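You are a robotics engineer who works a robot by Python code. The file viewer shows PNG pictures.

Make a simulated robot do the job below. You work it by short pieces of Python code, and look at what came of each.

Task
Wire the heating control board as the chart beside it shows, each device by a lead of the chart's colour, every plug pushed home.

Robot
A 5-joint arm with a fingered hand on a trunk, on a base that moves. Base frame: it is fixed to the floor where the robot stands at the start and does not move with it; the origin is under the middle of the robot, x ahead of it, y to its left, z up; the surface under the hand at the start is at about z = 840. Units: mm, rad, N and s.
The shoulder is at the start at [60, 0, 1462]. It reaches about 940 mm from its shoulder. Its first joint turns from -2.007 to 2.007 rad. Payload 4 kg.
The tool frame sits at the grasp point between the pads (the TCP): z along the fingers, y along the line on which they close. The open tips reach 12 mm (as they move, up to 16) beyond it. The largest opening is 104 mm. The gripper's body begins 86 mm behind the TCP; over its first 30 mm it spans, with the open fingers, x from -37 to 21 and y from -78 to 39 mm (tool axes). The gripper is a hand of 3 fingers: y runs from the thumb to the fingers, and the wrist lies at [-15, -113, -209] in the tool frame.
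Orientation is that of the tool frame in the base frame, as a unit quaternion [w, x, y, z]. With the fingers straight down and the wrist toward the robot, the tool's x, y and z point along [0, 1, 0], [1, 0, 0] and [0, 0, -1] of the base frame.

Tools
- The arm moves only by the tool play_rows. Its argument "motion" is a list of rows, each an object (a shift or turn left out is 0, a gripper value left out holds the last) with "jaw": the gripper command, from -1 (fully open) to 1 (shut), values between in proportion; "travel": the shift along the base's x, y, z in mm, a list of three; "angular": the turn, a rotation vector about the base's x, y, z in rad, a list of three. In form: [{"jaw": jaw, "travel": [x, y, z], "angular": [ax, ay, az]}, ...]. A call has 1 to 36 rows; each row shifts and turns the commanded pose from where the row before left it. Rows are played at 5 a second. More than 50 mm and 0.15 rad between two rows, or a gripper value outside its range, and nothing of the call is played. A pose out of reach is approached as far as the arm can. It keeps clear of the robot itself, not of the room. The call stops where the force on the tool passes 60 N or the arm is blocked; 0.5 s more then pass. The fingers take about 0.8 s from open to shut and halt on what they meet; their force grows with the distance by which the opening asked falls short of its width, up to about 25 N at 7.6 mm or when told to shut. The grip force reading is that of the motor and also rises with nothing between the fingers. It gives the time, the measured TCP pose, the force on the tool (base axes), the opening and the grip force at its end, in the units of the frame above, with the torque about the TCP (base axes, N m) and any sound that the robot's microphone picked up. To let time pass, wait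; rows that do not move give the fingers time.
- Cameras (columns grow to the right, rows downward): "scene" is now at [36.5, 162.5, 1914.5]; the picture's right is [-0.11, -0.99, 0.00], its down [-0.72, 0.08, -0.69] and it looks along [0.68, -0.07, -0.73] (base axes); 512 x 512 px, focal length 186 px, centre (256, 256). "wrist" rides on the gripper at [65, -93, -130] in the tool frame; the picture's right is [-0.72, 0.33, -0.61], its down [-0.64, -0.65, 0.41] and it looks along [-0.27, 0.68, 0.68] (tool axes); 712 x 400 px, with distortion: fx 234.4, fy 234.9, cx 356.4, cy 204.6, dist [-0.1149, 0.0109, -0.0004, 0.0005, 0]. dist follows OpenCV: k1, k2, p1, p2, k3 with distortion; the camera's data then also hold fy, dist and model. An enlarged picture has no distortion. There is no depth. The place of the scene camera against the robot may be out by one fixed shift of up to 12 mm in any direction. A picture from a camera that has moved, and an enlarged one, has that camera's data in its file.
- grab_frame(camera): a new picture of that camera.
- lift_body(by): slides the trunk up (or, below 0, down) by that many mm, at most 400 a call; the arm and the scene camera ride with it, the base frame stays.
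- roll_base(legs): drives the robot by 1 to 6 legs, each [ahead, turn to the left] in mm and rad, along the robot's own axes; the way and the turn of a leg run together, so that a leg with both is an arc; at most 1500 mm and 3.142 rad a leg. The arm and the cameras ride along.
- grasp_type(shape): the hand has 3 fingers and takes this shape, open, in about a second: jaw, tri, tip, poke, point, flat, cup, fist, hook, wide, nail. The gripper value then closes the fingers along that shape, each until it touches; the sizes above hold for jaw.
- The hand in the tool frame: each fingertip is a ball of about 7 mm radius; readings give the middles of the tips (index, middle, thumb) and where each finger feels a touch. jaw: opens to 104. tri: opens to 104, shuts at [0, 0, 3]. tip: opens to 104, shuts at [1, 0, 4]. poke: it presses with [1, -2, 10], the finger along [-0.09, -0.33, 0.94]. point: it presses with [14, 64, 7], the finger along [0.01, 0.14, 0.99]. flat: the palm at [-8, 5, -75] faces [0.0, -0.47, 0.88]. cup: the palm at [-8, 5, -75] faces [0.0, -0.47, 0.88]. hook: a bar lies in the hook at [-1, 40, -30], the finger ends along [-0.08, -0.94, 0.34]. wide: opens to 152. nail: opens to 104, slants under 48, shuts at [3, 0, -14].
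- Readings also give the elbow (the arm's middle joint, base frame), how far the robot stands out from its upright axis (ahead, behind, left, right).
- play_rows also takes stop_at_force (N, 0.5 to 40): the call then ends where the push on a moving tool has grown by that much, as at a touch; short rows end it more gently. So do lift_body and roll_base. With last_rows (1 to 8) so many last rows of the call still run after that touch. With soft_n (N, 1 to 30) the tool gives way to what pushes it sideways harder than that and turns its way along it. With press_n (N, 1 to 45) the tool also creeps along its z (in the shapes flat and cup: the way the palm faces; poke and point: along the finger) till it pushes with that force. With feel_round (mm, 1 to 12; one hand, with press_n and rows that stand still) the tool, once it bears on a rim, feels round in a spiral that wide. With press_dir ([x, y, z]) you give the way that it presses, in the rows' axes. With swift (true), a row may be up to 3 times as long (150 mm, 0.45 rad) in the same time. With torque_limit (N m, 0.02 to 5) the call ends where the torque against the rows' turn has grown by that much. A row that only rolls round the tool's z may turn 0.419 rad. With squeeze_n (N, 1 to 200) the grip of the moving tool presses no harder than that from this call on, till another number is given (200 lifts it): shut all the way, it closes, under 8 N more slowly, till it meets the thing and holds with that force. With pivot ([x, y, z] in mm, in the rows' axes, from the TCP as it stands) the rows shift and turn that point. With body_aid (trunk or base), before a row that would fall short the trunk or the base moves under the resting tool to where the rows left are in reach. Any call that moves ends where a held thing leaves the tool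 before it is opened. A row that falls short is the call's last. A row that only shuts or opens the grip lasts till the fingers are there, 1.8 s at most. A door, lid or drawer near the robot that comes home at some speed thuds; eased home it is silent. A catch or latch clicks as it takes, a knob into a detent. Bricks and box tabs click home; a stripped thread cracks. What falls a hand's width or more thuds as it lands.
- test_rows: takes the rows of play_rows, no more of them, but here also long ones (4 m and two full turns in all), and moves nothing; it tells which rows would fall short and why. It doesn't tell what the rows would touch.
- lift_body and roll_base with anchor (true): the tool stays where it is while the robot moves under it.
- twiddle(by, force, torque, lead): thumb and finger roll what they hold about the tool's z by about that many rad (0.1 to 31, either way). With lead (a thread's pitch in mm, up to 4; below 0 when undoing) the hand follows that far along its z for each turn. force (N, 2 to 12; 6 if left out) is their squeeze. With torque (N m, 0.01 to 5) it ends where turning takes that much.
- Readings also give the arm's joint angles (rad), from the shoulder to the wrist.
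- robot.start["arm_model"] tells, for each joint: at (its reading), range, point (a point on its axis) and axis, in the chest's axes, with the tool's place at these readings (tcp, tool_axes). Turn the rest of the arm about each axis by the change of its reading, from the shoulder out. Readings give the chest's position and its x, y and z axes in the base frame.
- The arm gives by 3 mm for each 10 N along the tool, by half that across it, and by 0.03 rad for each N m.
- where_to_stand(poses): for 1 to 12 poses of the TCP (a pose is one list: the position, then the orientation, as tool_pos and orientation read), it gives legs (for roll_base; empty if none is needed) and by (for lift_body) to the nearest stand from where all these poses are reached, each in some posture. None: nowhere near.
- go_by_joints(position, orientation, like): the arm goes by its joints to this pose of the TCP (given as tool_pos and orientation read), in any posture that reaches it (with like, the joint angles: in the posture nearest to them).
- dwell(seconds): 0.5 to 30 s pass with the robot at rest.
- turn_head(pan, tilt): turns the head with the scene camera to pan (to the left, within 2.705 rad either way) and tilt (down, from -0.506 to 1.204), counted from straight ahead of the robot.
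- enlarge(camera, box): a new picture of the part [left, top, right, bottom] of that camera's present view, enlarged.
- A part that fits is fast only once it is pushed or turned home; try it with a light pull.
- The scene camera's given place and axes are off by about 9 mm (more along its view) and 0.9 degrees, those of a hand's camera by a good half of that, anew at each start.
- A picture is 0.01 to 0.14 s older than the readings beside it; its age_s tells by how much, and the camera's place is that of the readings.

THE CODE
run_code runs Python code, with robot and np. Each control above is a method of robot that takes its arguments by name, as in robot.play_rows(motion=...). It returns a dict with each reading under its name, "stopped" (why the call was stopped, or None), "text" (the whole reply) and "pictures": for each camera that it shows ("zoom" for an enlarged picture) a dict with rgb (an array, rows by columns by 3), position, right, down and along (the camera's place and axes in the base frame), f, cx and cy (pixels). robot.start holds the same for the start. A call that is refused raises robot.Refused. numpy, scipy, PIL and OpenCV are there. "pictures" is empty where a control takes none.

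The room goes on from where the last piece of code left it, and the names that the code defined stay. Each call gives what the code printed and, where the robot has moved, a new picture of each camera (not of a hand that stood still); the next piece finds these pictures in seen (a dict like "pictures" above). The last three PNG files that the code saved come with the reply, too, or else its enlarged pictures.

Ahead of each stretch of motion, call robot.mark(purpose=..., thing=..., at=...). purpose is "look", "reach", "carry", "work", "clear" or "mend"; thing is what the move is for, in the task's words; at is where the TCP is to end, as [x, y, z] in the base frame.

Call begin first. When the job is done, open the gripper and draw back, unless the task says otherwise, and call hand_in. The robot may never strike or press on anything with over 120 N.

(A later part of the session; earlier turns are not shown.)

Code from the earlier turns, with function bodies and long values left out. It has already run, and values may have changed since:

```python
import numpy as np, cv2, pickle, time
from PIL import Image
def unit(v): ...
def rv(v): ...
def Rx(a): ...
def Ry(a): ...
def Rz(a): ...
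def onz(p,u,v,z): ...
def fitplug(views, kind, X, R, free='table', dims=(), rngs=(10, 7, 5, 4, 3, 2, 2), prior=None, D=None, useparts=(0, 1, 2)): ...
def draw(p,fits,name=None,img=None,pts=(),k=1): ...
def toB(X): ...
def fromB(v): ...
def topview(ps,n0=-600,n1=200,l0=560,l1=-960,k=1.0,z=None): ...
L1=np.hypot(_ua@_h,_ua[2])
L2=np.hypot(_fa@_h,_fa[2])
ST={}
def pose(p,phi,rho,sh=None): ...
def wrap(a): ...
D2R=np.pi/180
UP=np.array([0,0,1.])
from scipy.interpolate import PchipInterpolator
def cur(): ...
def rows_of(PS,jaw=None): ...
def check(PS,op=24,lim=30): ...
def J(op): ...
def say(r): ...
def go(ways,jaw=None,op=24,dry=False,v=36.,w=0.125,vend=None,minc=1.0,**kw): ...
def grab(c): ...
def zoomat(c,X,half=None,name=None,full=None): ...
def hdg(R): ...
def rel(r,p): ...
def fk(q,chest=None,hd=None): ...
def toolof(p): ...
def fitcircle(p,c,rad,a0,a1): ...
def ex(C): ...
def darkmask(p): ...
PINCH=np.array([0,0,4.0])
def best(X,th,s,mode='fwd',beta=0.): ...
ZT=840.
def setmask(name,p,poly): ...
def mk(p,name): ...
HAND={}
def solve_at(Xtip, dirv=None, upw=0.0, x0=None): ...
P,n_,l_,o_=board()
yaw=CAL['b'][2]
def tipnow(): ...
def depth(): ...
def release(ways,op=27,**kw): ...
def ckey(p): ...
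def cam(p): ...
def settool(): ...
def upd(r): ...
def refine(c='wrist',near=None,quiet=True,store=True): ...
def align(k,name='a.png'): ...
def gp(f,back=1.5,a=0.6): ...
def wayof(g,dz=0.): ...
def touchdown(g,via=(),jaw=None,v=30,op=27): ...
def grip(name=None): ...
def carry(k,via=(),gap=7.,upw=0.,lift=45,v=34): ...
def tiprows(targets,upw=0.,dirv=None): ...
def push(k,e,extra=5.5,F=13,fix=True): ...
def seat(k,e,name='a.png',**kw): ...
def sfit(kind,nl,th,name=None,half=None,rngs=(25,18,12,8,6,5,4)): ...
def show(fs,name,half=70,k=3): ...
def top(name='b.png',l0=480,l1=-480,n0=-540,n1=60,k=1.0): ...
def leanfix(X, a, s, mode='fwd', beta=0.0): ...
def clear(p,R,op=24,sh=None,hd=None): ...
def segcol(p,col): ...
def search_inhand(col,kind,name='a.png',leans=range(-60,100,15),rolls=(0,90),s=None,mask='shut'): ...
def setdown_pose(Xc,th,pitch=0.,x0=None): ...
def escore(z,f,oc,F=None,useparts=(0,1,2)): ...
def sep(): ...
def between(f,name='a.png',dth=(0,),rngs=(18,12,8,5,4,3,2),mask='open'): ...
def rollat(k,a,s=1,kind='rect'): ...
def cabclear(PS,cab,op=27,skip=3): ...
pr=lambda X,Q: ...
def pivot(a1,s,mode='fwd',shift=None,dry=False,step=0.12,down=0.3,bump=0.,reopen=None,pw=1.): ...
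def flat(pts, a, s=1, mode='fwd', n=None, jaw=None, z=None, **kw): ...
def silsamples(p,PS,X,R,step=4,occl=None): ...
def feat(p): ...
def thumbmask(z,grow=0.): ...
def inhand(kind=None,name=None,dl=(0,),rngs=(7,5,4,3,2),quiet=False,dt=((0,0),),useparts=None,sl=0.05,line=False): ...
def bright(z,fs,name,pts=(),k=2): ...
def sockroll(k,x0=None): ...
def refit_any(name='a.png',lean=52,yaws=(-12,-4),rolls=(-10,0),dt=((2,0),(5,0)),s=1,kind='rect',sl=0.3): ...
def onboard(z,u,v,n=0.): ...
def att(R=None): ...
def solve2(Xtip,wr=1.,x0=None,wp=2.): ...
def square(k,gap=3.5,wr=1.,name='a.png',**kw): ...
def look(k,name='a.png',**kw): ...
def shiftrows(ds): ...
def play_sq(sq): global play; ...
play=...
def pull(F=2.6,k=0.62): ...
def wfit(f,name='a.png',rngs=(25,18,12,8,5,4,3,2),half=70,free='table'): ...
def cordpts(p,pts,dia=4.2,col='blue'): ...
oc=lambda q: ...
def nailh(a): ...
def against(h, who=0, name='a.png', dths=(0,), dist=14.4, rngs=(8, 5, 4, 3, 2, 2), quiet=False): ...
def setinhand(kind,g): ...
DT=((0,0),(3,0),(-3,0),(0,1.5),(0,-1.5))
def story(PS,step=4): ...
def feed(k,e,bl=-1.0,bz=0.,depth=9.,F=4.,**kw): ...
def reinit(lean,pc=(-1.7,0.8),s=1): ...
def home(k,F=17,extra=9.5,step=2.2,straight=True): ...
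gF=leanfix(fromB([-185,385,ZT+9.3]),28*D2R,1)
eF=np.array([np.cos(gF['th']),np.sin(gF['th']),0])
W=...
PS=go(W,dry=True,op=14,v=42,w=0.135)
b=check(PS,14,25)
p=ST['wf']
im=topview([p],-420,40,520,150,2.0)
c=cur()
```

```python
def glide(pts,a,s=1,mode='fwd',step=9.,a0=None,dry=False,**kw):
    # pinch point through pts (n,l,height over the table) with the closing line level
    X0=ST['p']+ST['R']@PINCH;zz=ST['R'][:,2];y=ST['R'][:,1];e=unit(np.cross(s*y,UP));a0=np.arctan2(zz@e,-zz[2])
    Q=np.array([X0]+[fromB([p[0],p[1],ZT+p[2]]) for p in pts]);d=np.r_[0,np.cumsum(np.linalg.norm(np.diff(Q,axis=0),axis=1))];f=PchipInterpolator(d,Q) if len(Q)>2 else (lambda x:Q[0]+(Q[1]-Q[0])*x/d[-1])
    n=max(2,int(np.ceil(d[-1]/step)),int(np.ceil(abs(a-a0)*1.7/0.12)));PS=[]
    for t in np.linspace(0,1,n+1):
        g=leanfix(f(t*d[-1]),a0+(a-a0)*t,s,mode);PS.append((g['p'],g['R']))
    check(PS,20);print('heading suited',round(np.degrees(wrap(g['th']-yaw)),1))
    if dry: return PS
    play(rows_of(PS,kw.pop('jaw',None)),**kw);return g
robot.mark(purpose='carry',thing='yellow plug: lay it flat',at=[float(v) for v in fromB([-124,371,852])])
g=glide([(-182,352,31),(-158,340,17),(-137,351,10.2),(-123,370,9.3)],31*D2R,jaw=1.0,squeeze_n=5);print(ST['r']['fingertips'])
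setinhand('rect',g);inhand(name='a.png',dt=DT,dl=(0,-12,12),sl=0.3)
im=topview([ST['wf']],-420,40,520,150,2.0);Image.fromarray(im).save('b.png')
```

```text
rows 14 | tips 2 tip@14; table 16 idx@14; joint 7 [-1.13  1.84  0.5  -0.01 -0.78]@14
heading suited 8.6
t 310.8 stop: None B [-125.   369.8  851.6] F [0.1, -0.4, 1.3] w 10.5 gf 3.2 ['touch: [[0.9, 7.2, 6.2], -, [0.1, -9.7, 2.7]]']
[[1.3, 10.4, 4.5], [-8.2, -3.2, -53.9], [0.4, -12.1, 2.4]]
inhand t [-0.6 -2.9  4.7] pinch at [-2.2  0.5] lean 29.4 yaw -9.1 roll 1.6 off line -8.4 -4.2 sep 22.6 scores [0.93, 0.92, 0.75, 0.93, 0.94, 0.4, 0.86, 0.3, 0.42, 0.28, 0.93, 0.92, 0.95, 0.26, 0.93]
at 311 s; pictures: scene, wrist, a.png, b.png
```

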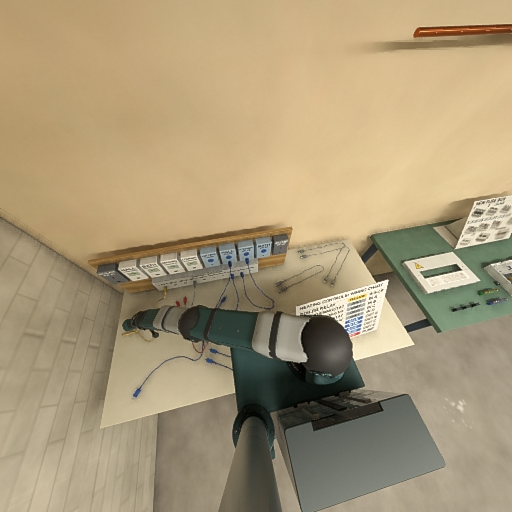

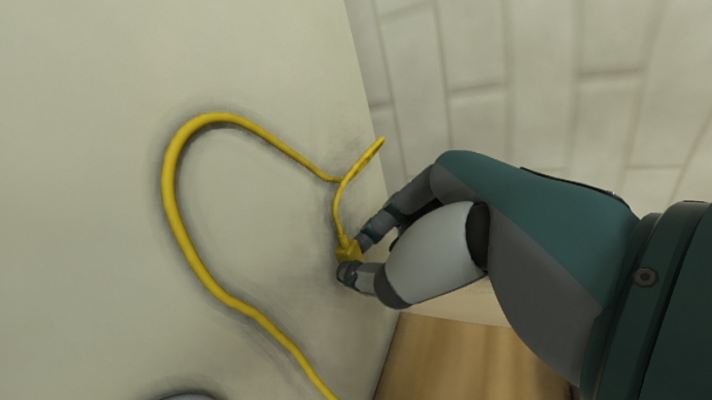

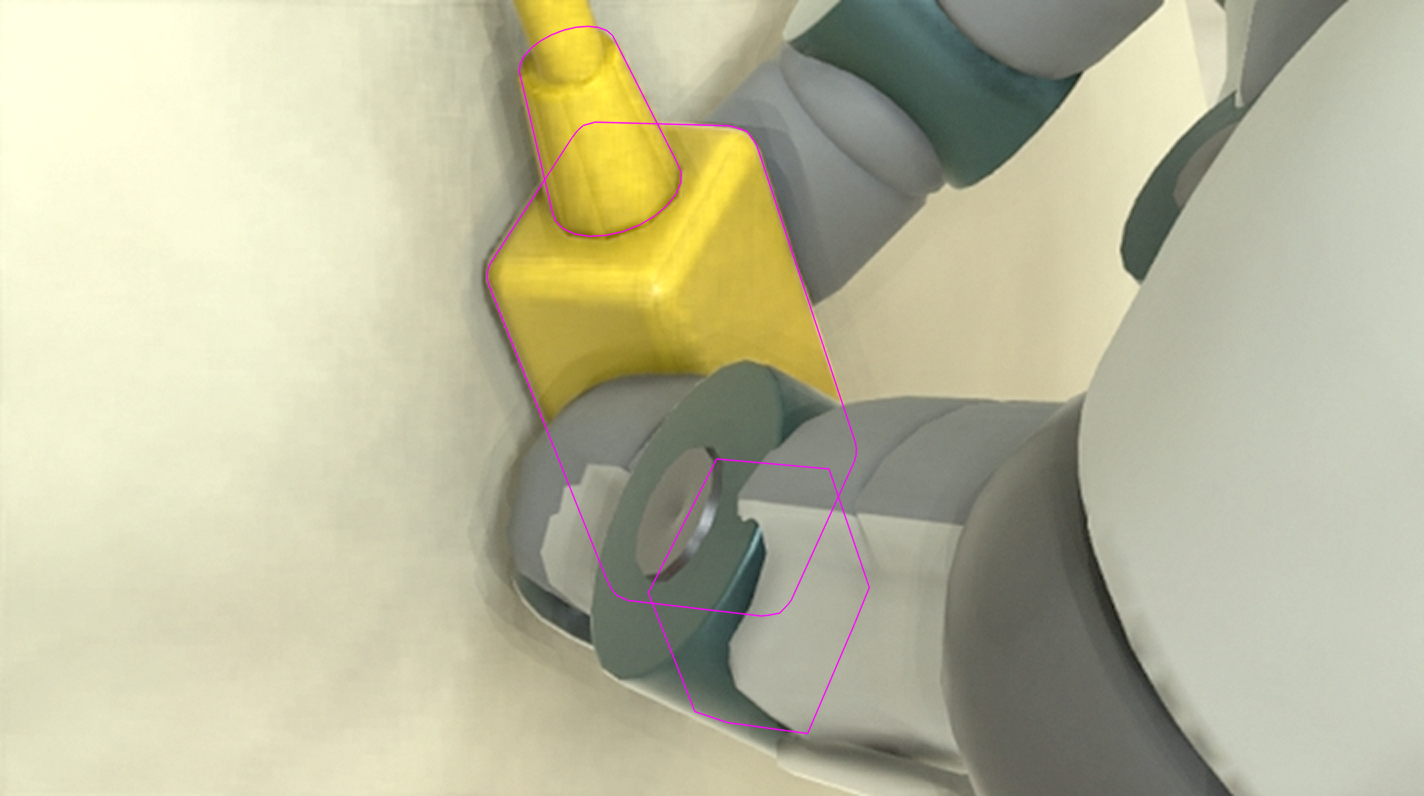

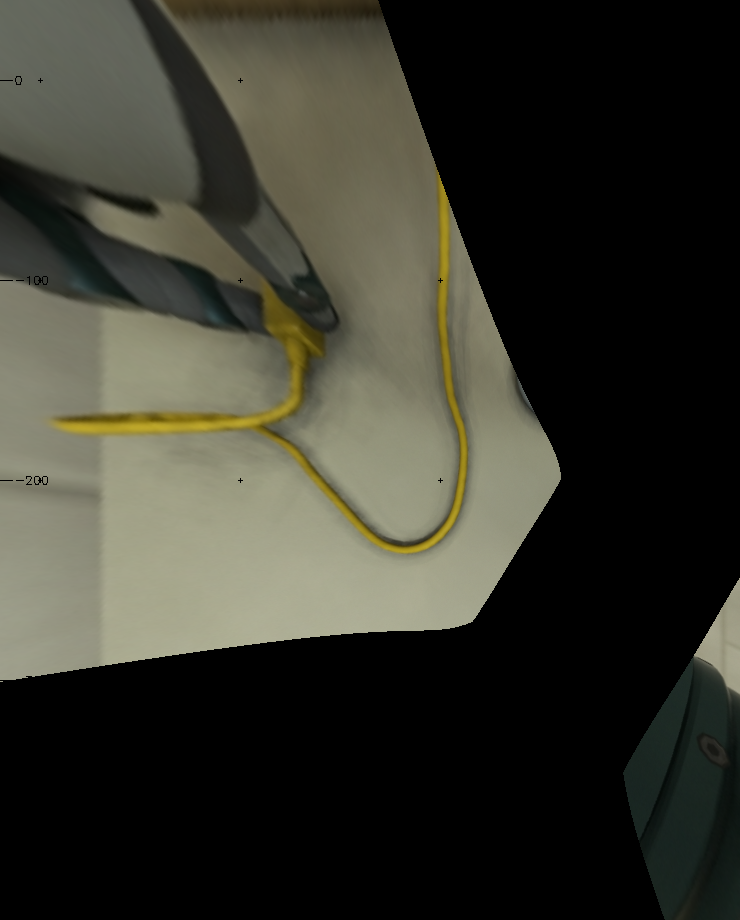

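```python
robot.mark(purpose='reach',thing='yellow plug: firm the pinch',at=[float(v) for v in ST['p']])
r=play([{'jaw':1.0},{},{}],squeeze_n=200);print(r['fingertips'])
inhand(name='a.png',dt=DT,dl=(0,),sl=0.3,line=True)
gg=best(P[0]-n_*16,yaw,1);x0=np.r_[gg['p'],gg['phi'],gg['rho']];print(sockroll(0,x0))
```

```text
t 311.8 stop: None B [-125.1  369.7  851.4] F [-0.3, 0.6, 0.3] w 9.7 gf 11.2 ['mean force: [-0.06, -0.23, 0.46]', 'touch: [[1.4, 4.7, 3.5], -, [-0.1, -10.2, 3.2]]']
[[0.8, 7.3, 3.2], [-8.1, -3.1, -57.2], [0.1, -12.3, 2.2]]
inhand t [ 0.7 -2.5  4.9] pinch at [-0.8  2.1] lean 29.1 yaw -6.8 roll 1.6 off line -7.2 -1.9 sep 19.6 scores [0.94, 0.57, 0.94, 0.21, 0.94, 0.84, 0.7, 0.94, 0.79, 0.94]
(-11.5, array([ 0.92, -0.87]), 'dev 18 tip; joint -2 [-1.03  1.64  0.21  0.64 -0.87]')
at 312 s; pictures: scene, wrist, a.png
```

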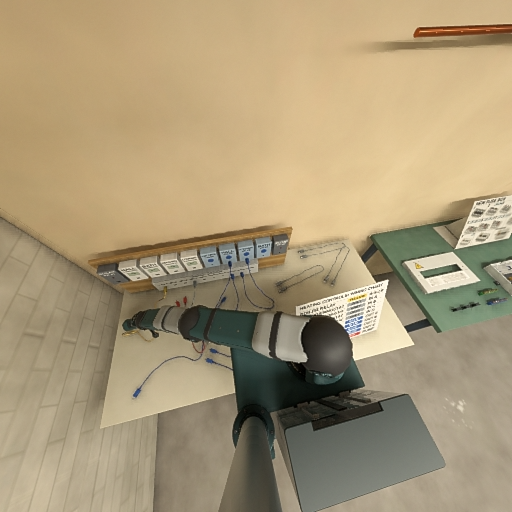

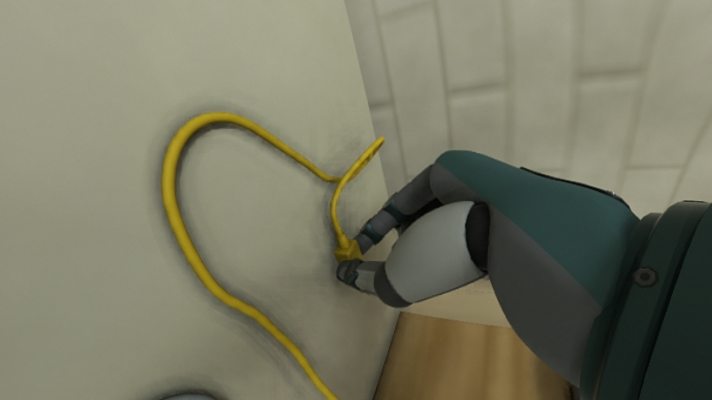

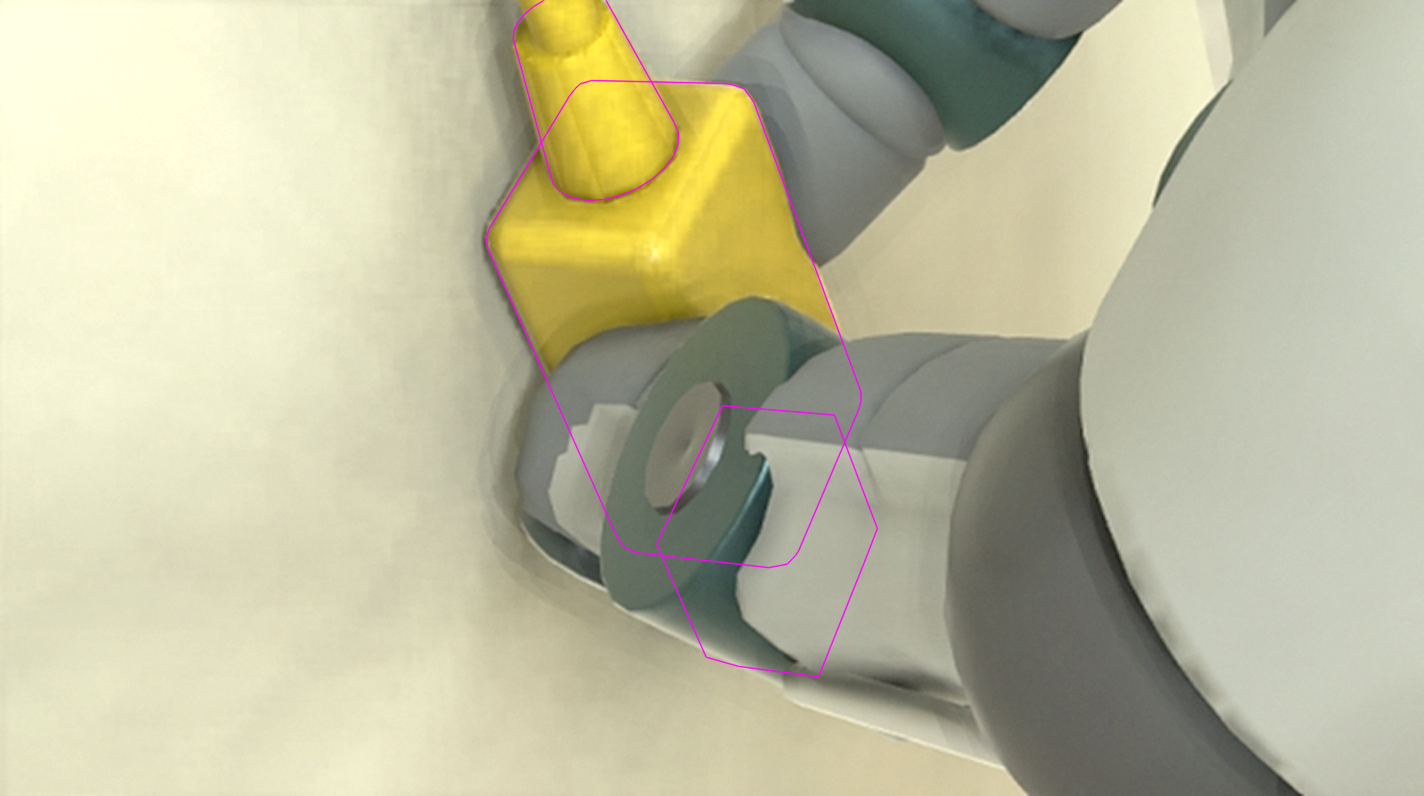

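```python
r=play([{'jaw':J(15.3)},{}]);print(r['fingertips'])
inhand(name='a.png',dt=DT,dl=(0,),sl=0.6)
```

```text
t 312.8 stop: None B [-125.1  369.7  851.5] F [0.2, -0.1, 1.1] w 13.5 gf 0.0 ['mean force: [-0.11, -0.12, 0.6]', 'touch: [[2.7, 9.6, 9.4], -, [1.4, -12.1, 5.1]]']
[[1.4, 10.4, 3.5], [-8.1, -3.1, -57.2], [0.1, -14.8, 2.3]]
inhand t [-1.7 -2.3  5.1] pinch at [-3.2  0.7] lean 29.6 yaw -5.7 roll -5.4 off line -6.9 -9.1 sep 25.3 scores [0.8, 0.88, 0.52, 0.88, 0.24]
at 313 s; pictures: scene, wrist, a.png
```

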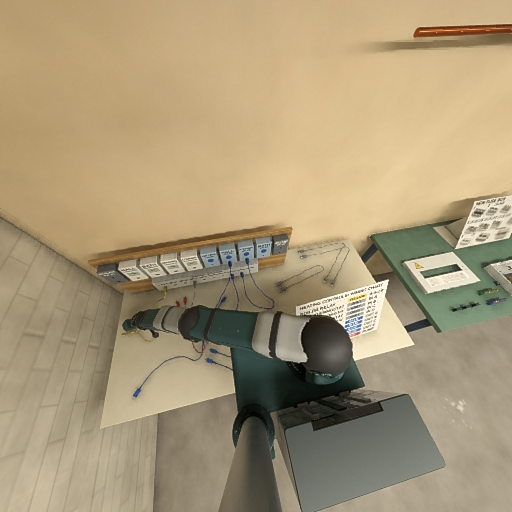

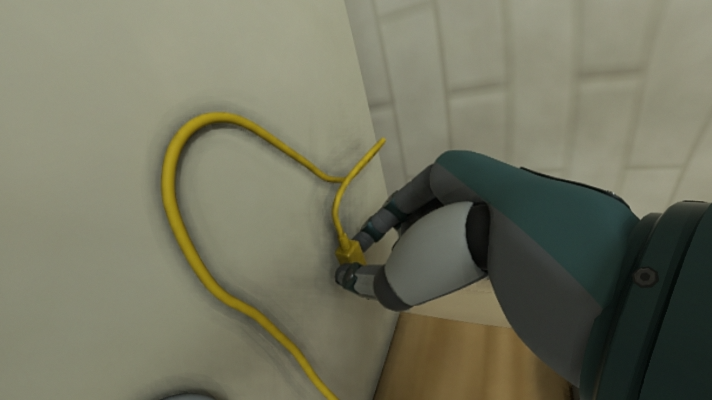

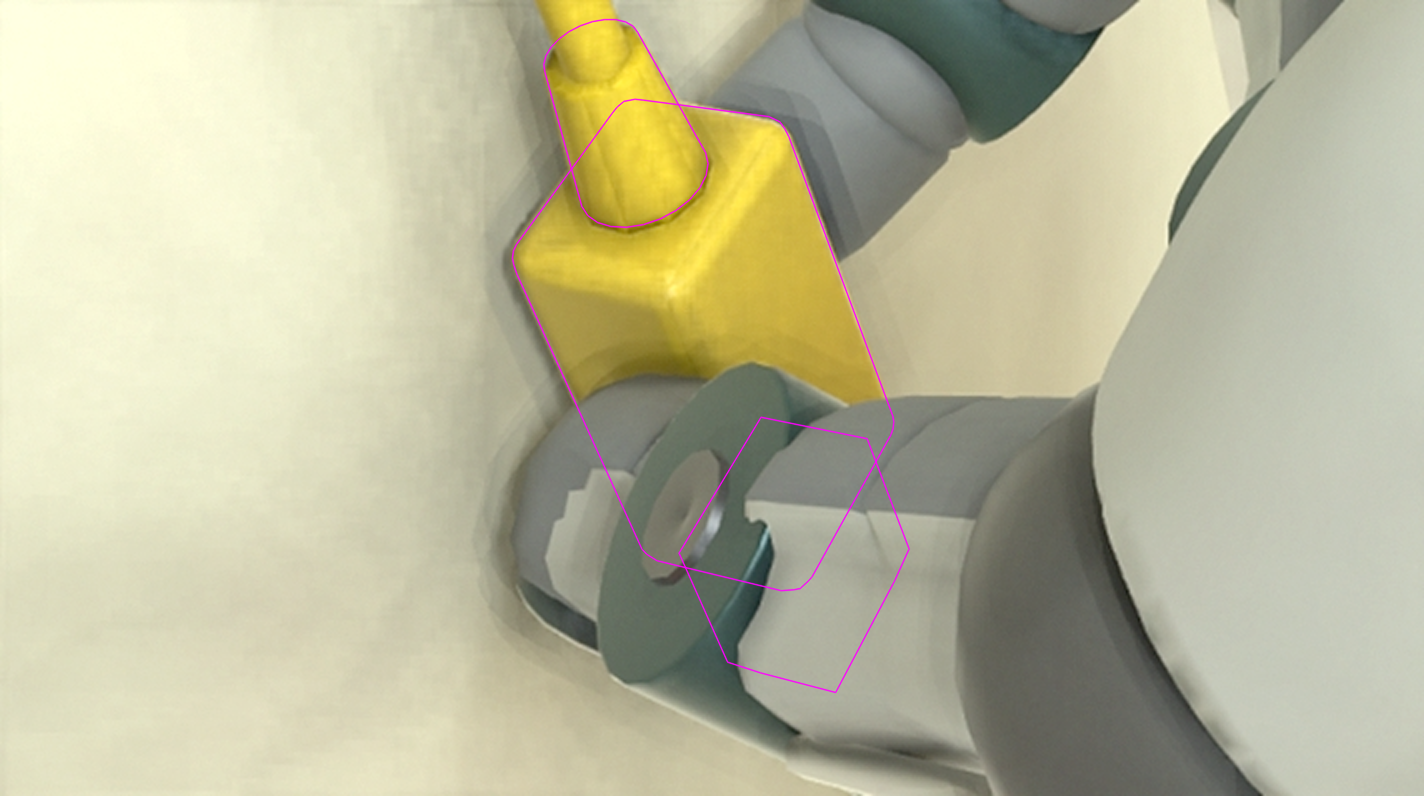

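```python
r=play([{'jaw':J(18.5)},{}]);print(r['fingertips'])
f=dict(HAND['f']);h=against(f,None,dths=(0,-6,-12,-20))
```

```text
t 313.8 stop: None B [-125.1  369.8  851.5] F [-0.1, 0.5, 1.0] w 17.8 gf 0.1 ['mean force: [-0.31, -0.03, 0.86]', 'touch: [-, -, [3.4, -17.7, 11.0]]']
[[0.3, 13.1, 3.0], [-8.1, -3.1, -57.2], [-0.4, -15.5, 3.0]]
plug [-114.8  372.2  845.8] heading -17.0 yaw in hand -25.6 pinch at [-6.4 -4.9  3.3] fingers [[-12.8, 6.6, 4.0], [0.1, -18.9, 4.4]] [0.28, 0.46, 0.46, 0.49]
at 314 s; pictures: scene, wrist, a.png
```

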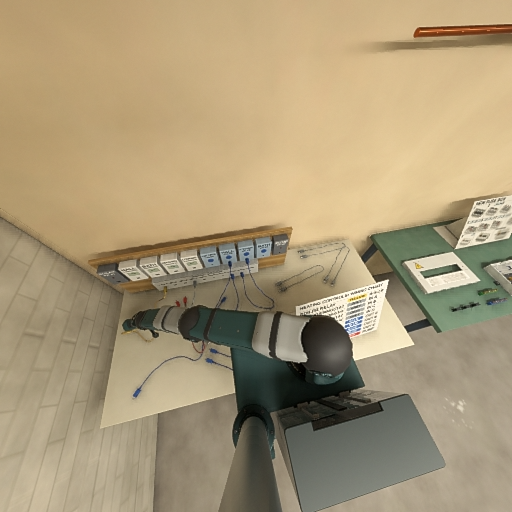

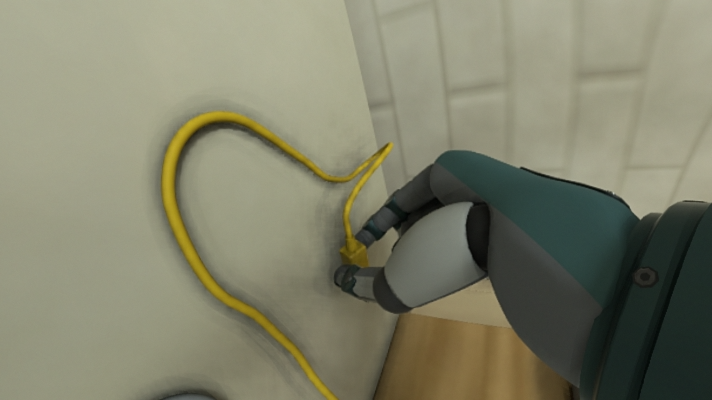

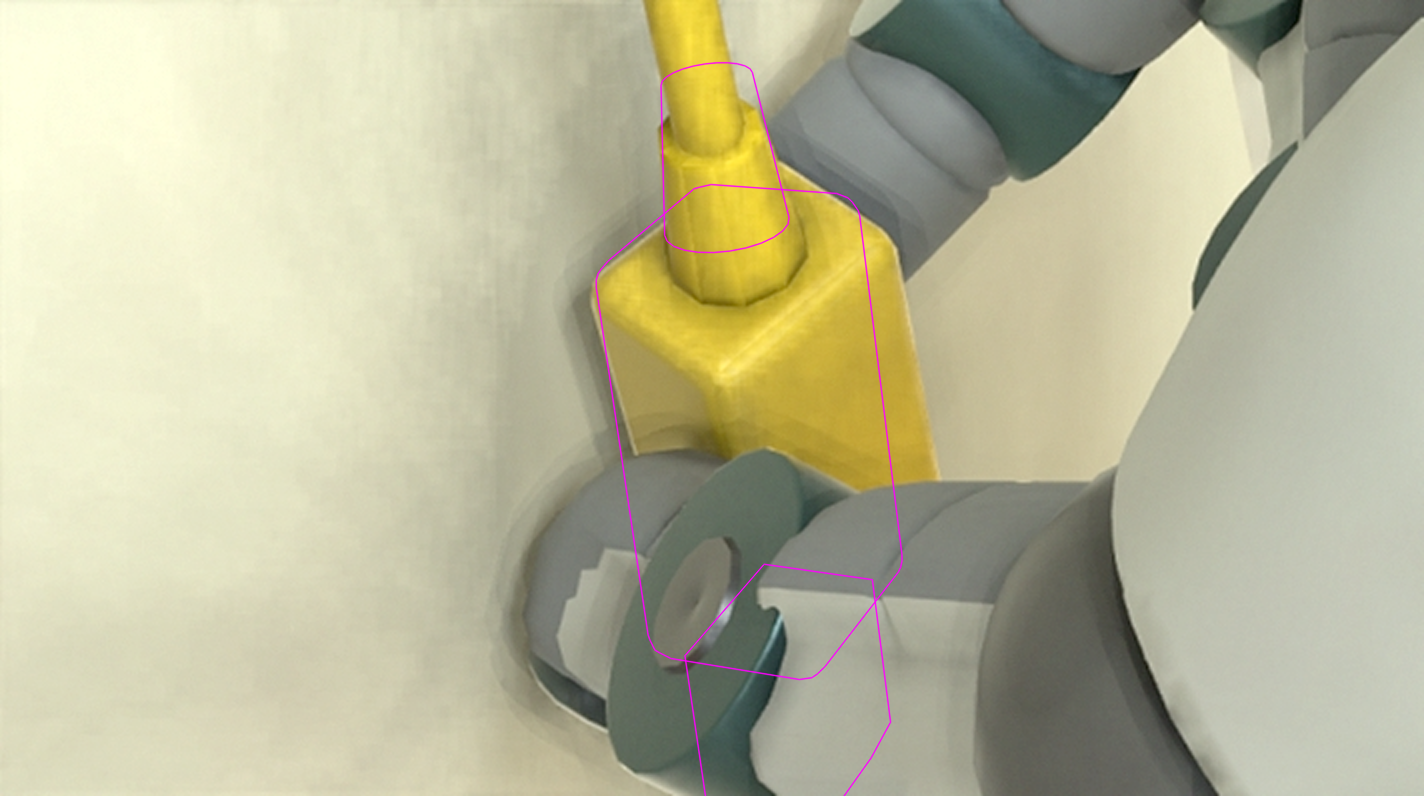

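```python
def freefit(f,name='a.png',yaws=(0,),rolls=(0,),pitches=(0,),offs=((0,0,0),),rngs=(14,10,7,5,4,3,2),mask='open'):
    z=zoomat('wrist',ST['p']+ST['R']@[0,0,6],half=60,full=ST['wf']);oc=thumbmask(z);F=feat(z);out=[]
    for ya in yaws:
        for ro in rolls:
            for pi in pitches:
                for o in offs:
                    h=fitplug([(z,oc)],f['kind'],f['X']+f['R']@np.array(o,float),Rz(ya*D2R)@f['R']@Ry(-pi*D2R)@Rx(ro*D2R),free='all',rngs=rngs);h['sc']=escore(z,h,oc,F);out.append(h)
    h=max(out,key=lambda h:h['sc']);Q=h['R'];ft=np.array(ST['r']['fingertips']);FT=ST['p']+ft@ST['R'].T;h['z']=z
    print(sorted([round(o['sc'],2) for o in out])[::-1][:6],'at',np.round(toB(h['X']),1),'hd %.1f pitch %.1f roll %.1f'%(np.degrees(wrap(hdg(Q)-yaw)),np.degrees(np.arcsin(Q[2,0])),np.degrees(np.arctan2(Q[2,1],Q[2,2]))),'fingers',np.round((FT[[0,2]]-h['X'])@Q,1).tolist())
    if name: bright(z,[h],name)
    return h
f0=dict(kind='rect',X=ST['p']+ST['R']@PINCH+n_*4,R=Rz(yaw));h=freefit(f0,yaws=(0,-10),rolls=(15,30,45),offs=((0,0,0),(0,0,-2),(3,0,0)))
```

```text
[0.88, 0.87, 0.87, 0.87, 0.87, 0.87] at [-120.7  367.4  851.1] hd 1.5 pitch -5.8 roll 23.9 fingers [[-3.8, 13.0, -7.6], [0.3, -12.6, 4.6]]
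at 314 s; pictures: a.png
```

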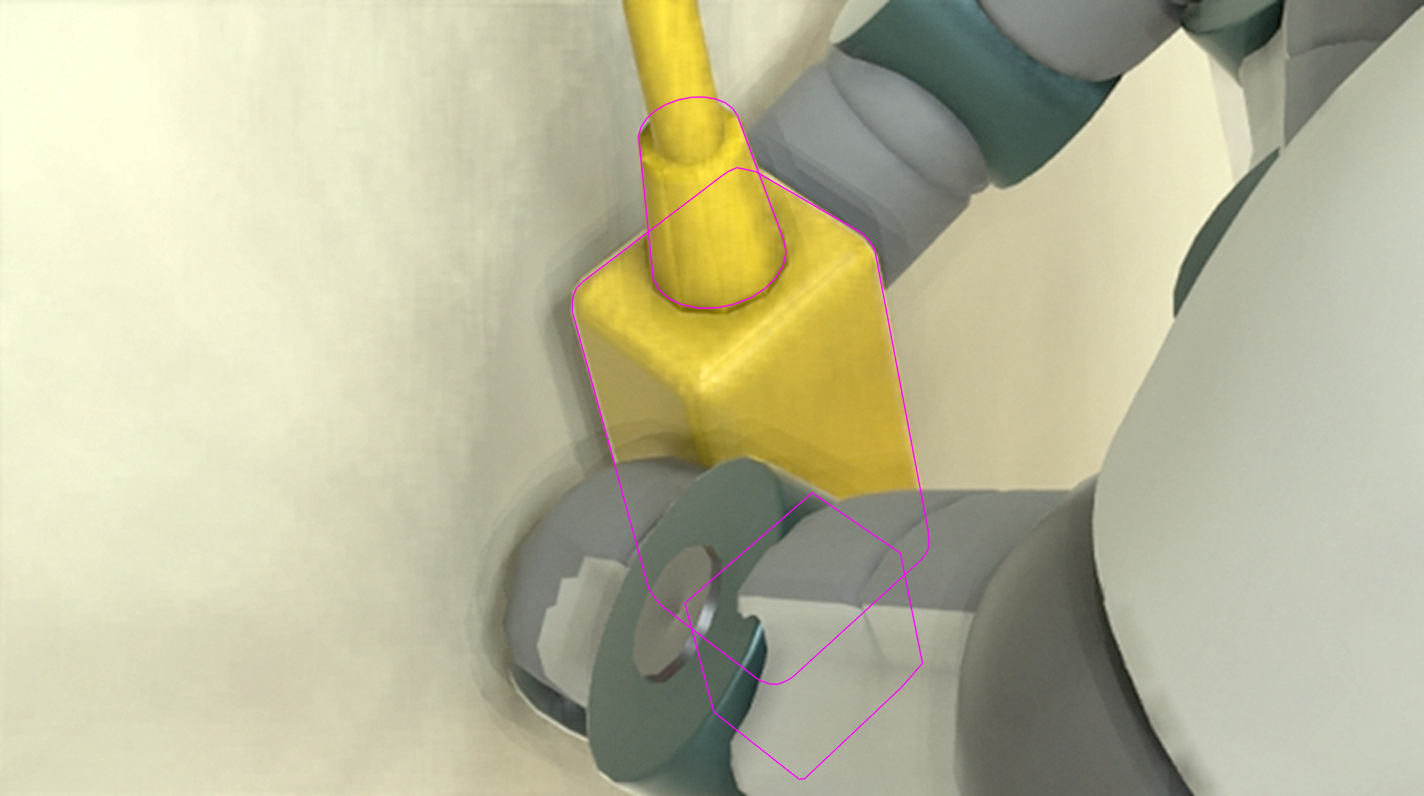

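```python
r=play([{'jaw':J(27)},{},{}]);print(r['fingertips'])
h=freefit(h,yaws=(0,-15,-30),rolls=(-20,0,30,65),pitches=(3,),offs=((0,0,-1),(3,-3,-2)))
```

```text
t 315.1 stop: None B [-125.1  369.7  851.1] F [0.2, 0.0, 0.2] w 24.8 gf 1.7 ['mean force: [-0.12, -0.1, 0.68]', 'touch: [[0.4, 7.3, -0.1], -, [1.3, -7.2, 3.4]]']
[[1.4, 13.3, 1.7], [-8.1, -4.3, -52.1], [1.1, -14.8, 1.0]]
[0.76, 0.58, 0.51, 0.51, 0.46, 0.45] at [-126.8  369.6  854.3] hd -5.4 pitch 7.5 roll -10.2 fingers [[-2.1, 13.4, -2.4], [4.7, -13.4, -7.3]]
at 315 s; pictures: scene, wrist, a.png
```

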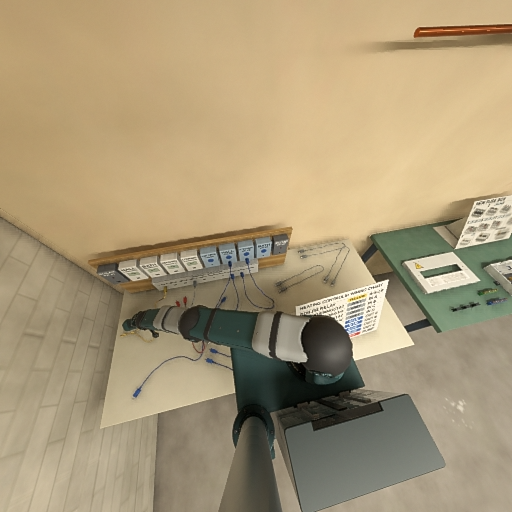

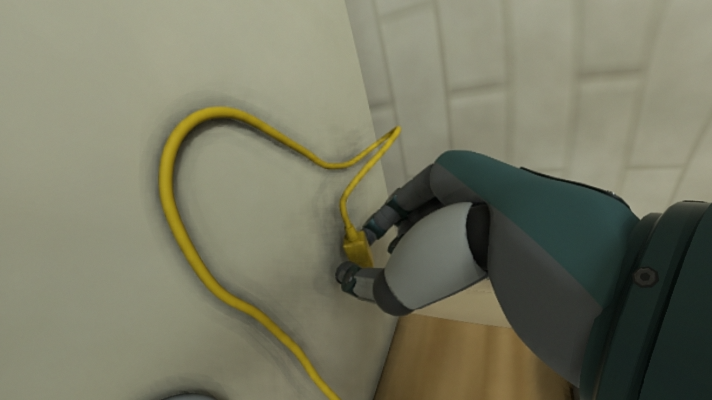

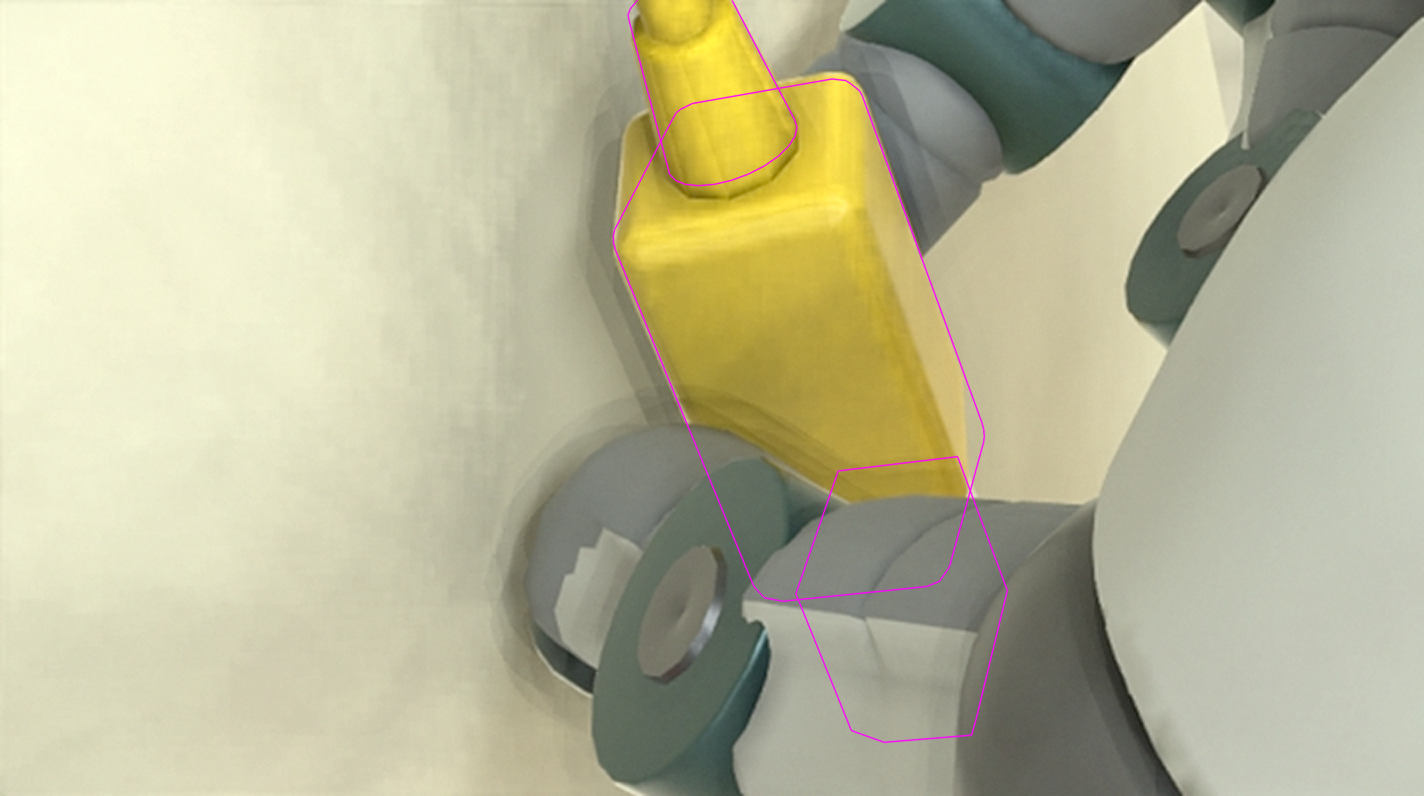

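```python
f0=dict(kind='rect',X=h['X'],R=Rz(yaw-5*D2R)@Ry(-7*D2R));h=freefit(f0,yaws=(0,-10),rolls=(65,80),offs=((0,0,0),(2,0,-1)))
print(r['text'])
```

```text
[0.92, 0.91, 0.91, 0.91, 0.91, 0.91] at [-126.5  372.   852.7] hd 3.5 pitch 1.0 roll 69.5 fingers [[-0.0, 0.6, -11.1], [2.4, -8.5, 15.4]]
time_s: 315.1
tool_pos: [723.2, 394.5, 851.1]
orientation: [0.264, -0.126, 0.956, 0.035]
contact_force: [0.2, 0.0, 0.2]
mean force: [-0.12, -0.1, 0.68]
torque: [0.01, -0.02, -0.01]
grip_width: 24.8
gripper_force: 1.7
shape: tip
fingertips: [[1.4, 13.3, 1.7], [-8.1, -4.3, -52.1], [1.1, -14.8, 1.0]]
touch: [[0.4, 7.3, -0.1], -, [1.3, -7.2, 3.4]]
joint angles: [-1.133, 1.84, 0.0, 0.494, 0.0, -0.007, -0.782]
elbow: [570.6, -7.6, 1256.0]
joints allow a turn about the tool's z of: [0.0, 0.0]
trunk travel left (down, up): [-897.0, 93.0]
robot x, y, heading: [403.8, -310.9, 0.101]
stands out: [405.0, 286.0, 709.0, 326.0]
chest position: [403.7, -311.3, 1384.5]
chest axes: [[0.9947, 0.1028, 0.0], [-0.1028, 0.9947, -0.0003], [0.0, 0.0003, 1.0]]
head pan, tilt: [-0.201, 0.998]
at 315 s; pictures: a.png
```

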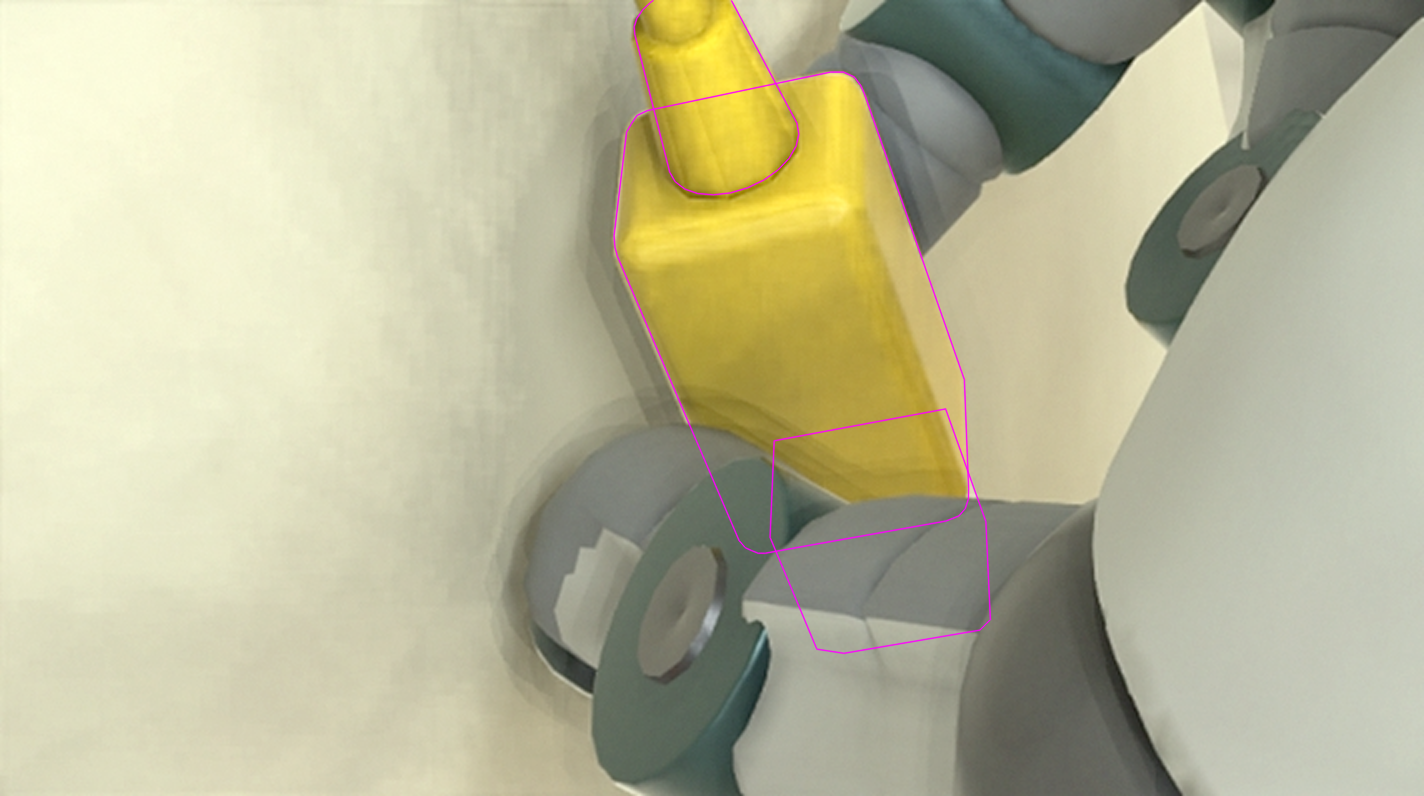

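```python
robot.mark(purpose='mend',thing='yellow plug: let the cord untwist',at=[float(v) for v in ST['p']])
rows=shiftrows([UP*1.5-l_*3,UP*1.5-l_*9]);rows[0]['jaw']=J(48);r=play(rows+[{},{}]);print(r['fingertips'])
z=zoomat('wrist',ST['p']+ST['R']@[0,0,6],half=75,full=ST['wf']);bright(z,[],'a.png')
```

```text
t 316.1 stop: None B [-125.   360.4  852.8] F [-0.1, -0.3, 0.0] w 45.8 gf 0.2 ['mean force: [0.04, -0.3, -0.3]']
[[0.8, 31.1, 4.3], [-9.0, -3.1, -46.9], [0.4, -31.6, 3.2]]
at 316 s; pictures: scene, wrist, a.png
```

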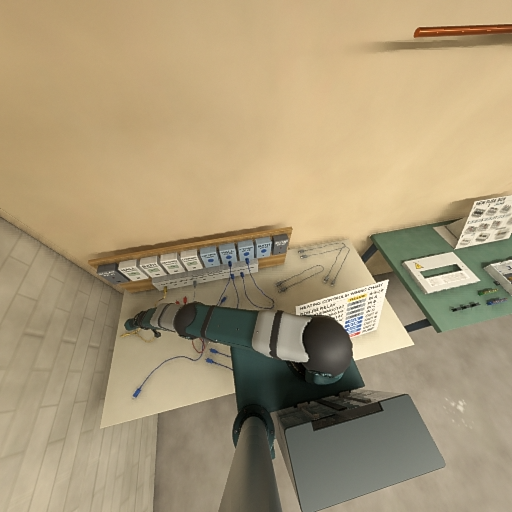

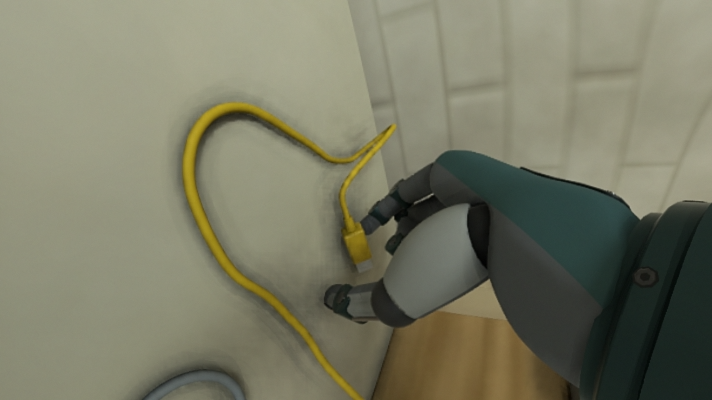

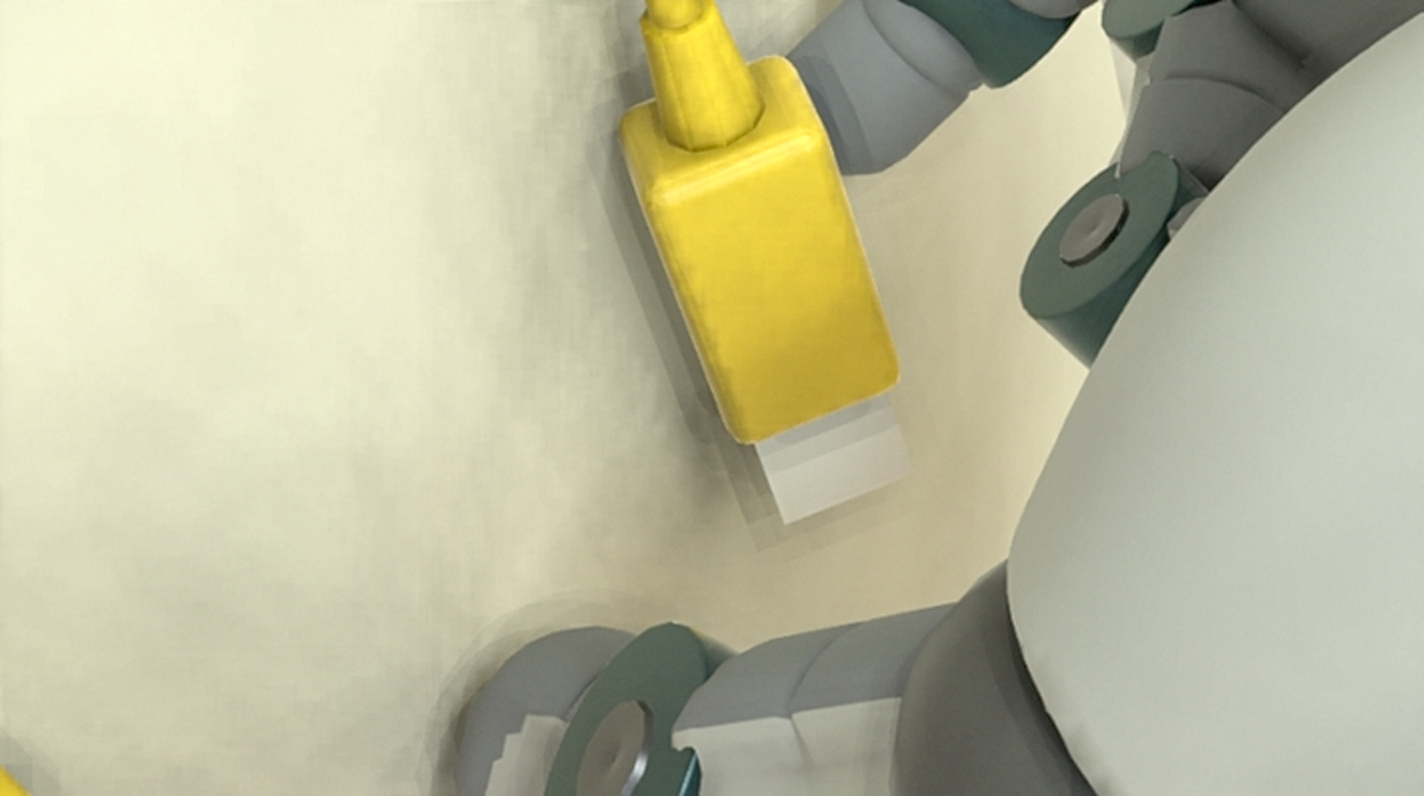

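```python
h=freefit(h,yaws=(0,-10,-20),rolls=(-10,5),offs=((0,0,0),(0,0,-3),(0,-3,0)))
cs=np.array([[i*13.9,j*7.5,k*6.35] for i in(-1,1) for j in(-1,1) for k in(-1,1)])@h['R'].T+h['X'];print(np.round(np.sort(cs[:,2]-ZT),1))
p=ST['wf'];print(np.round(toB(cordpts(p,[(345,205),(344,190),(355,172),(372,152),(388,136),(394,127),(375,143),(352,159),(335,160),(310,145)],col='yellow'))))
zs=zoomat('scene',fromB([-160,385,850]));draw(zs,[h],'b.png',k=2)
```

```text
[0.7, 0.7, 0.7, 0.7, 0.69, 0.69] at [-127.   370.3  849.9] hd 2.8 pitch -0.6 roll 52.2 fingers [[0.7, 12.5, -16.8], [6.6, -24.8, 33.3]]
[-0.1  0.2  7.7  8.  11.8 12.1 19.5 19.9]
[[-164.  369.  850.]
 [-168.  369.  851.]
 [-180.  382.  859.]
 [-209.  331.  895.]
 [-206.  353.  891.]
 [-201.  380.  886.]
 [-209.  331.  895.]
 [-176.  413.  839.]
 [-185.  394.  833.]
 [-207.  369.  837.]]
at 316 s; pictures: a.png, b.png
```

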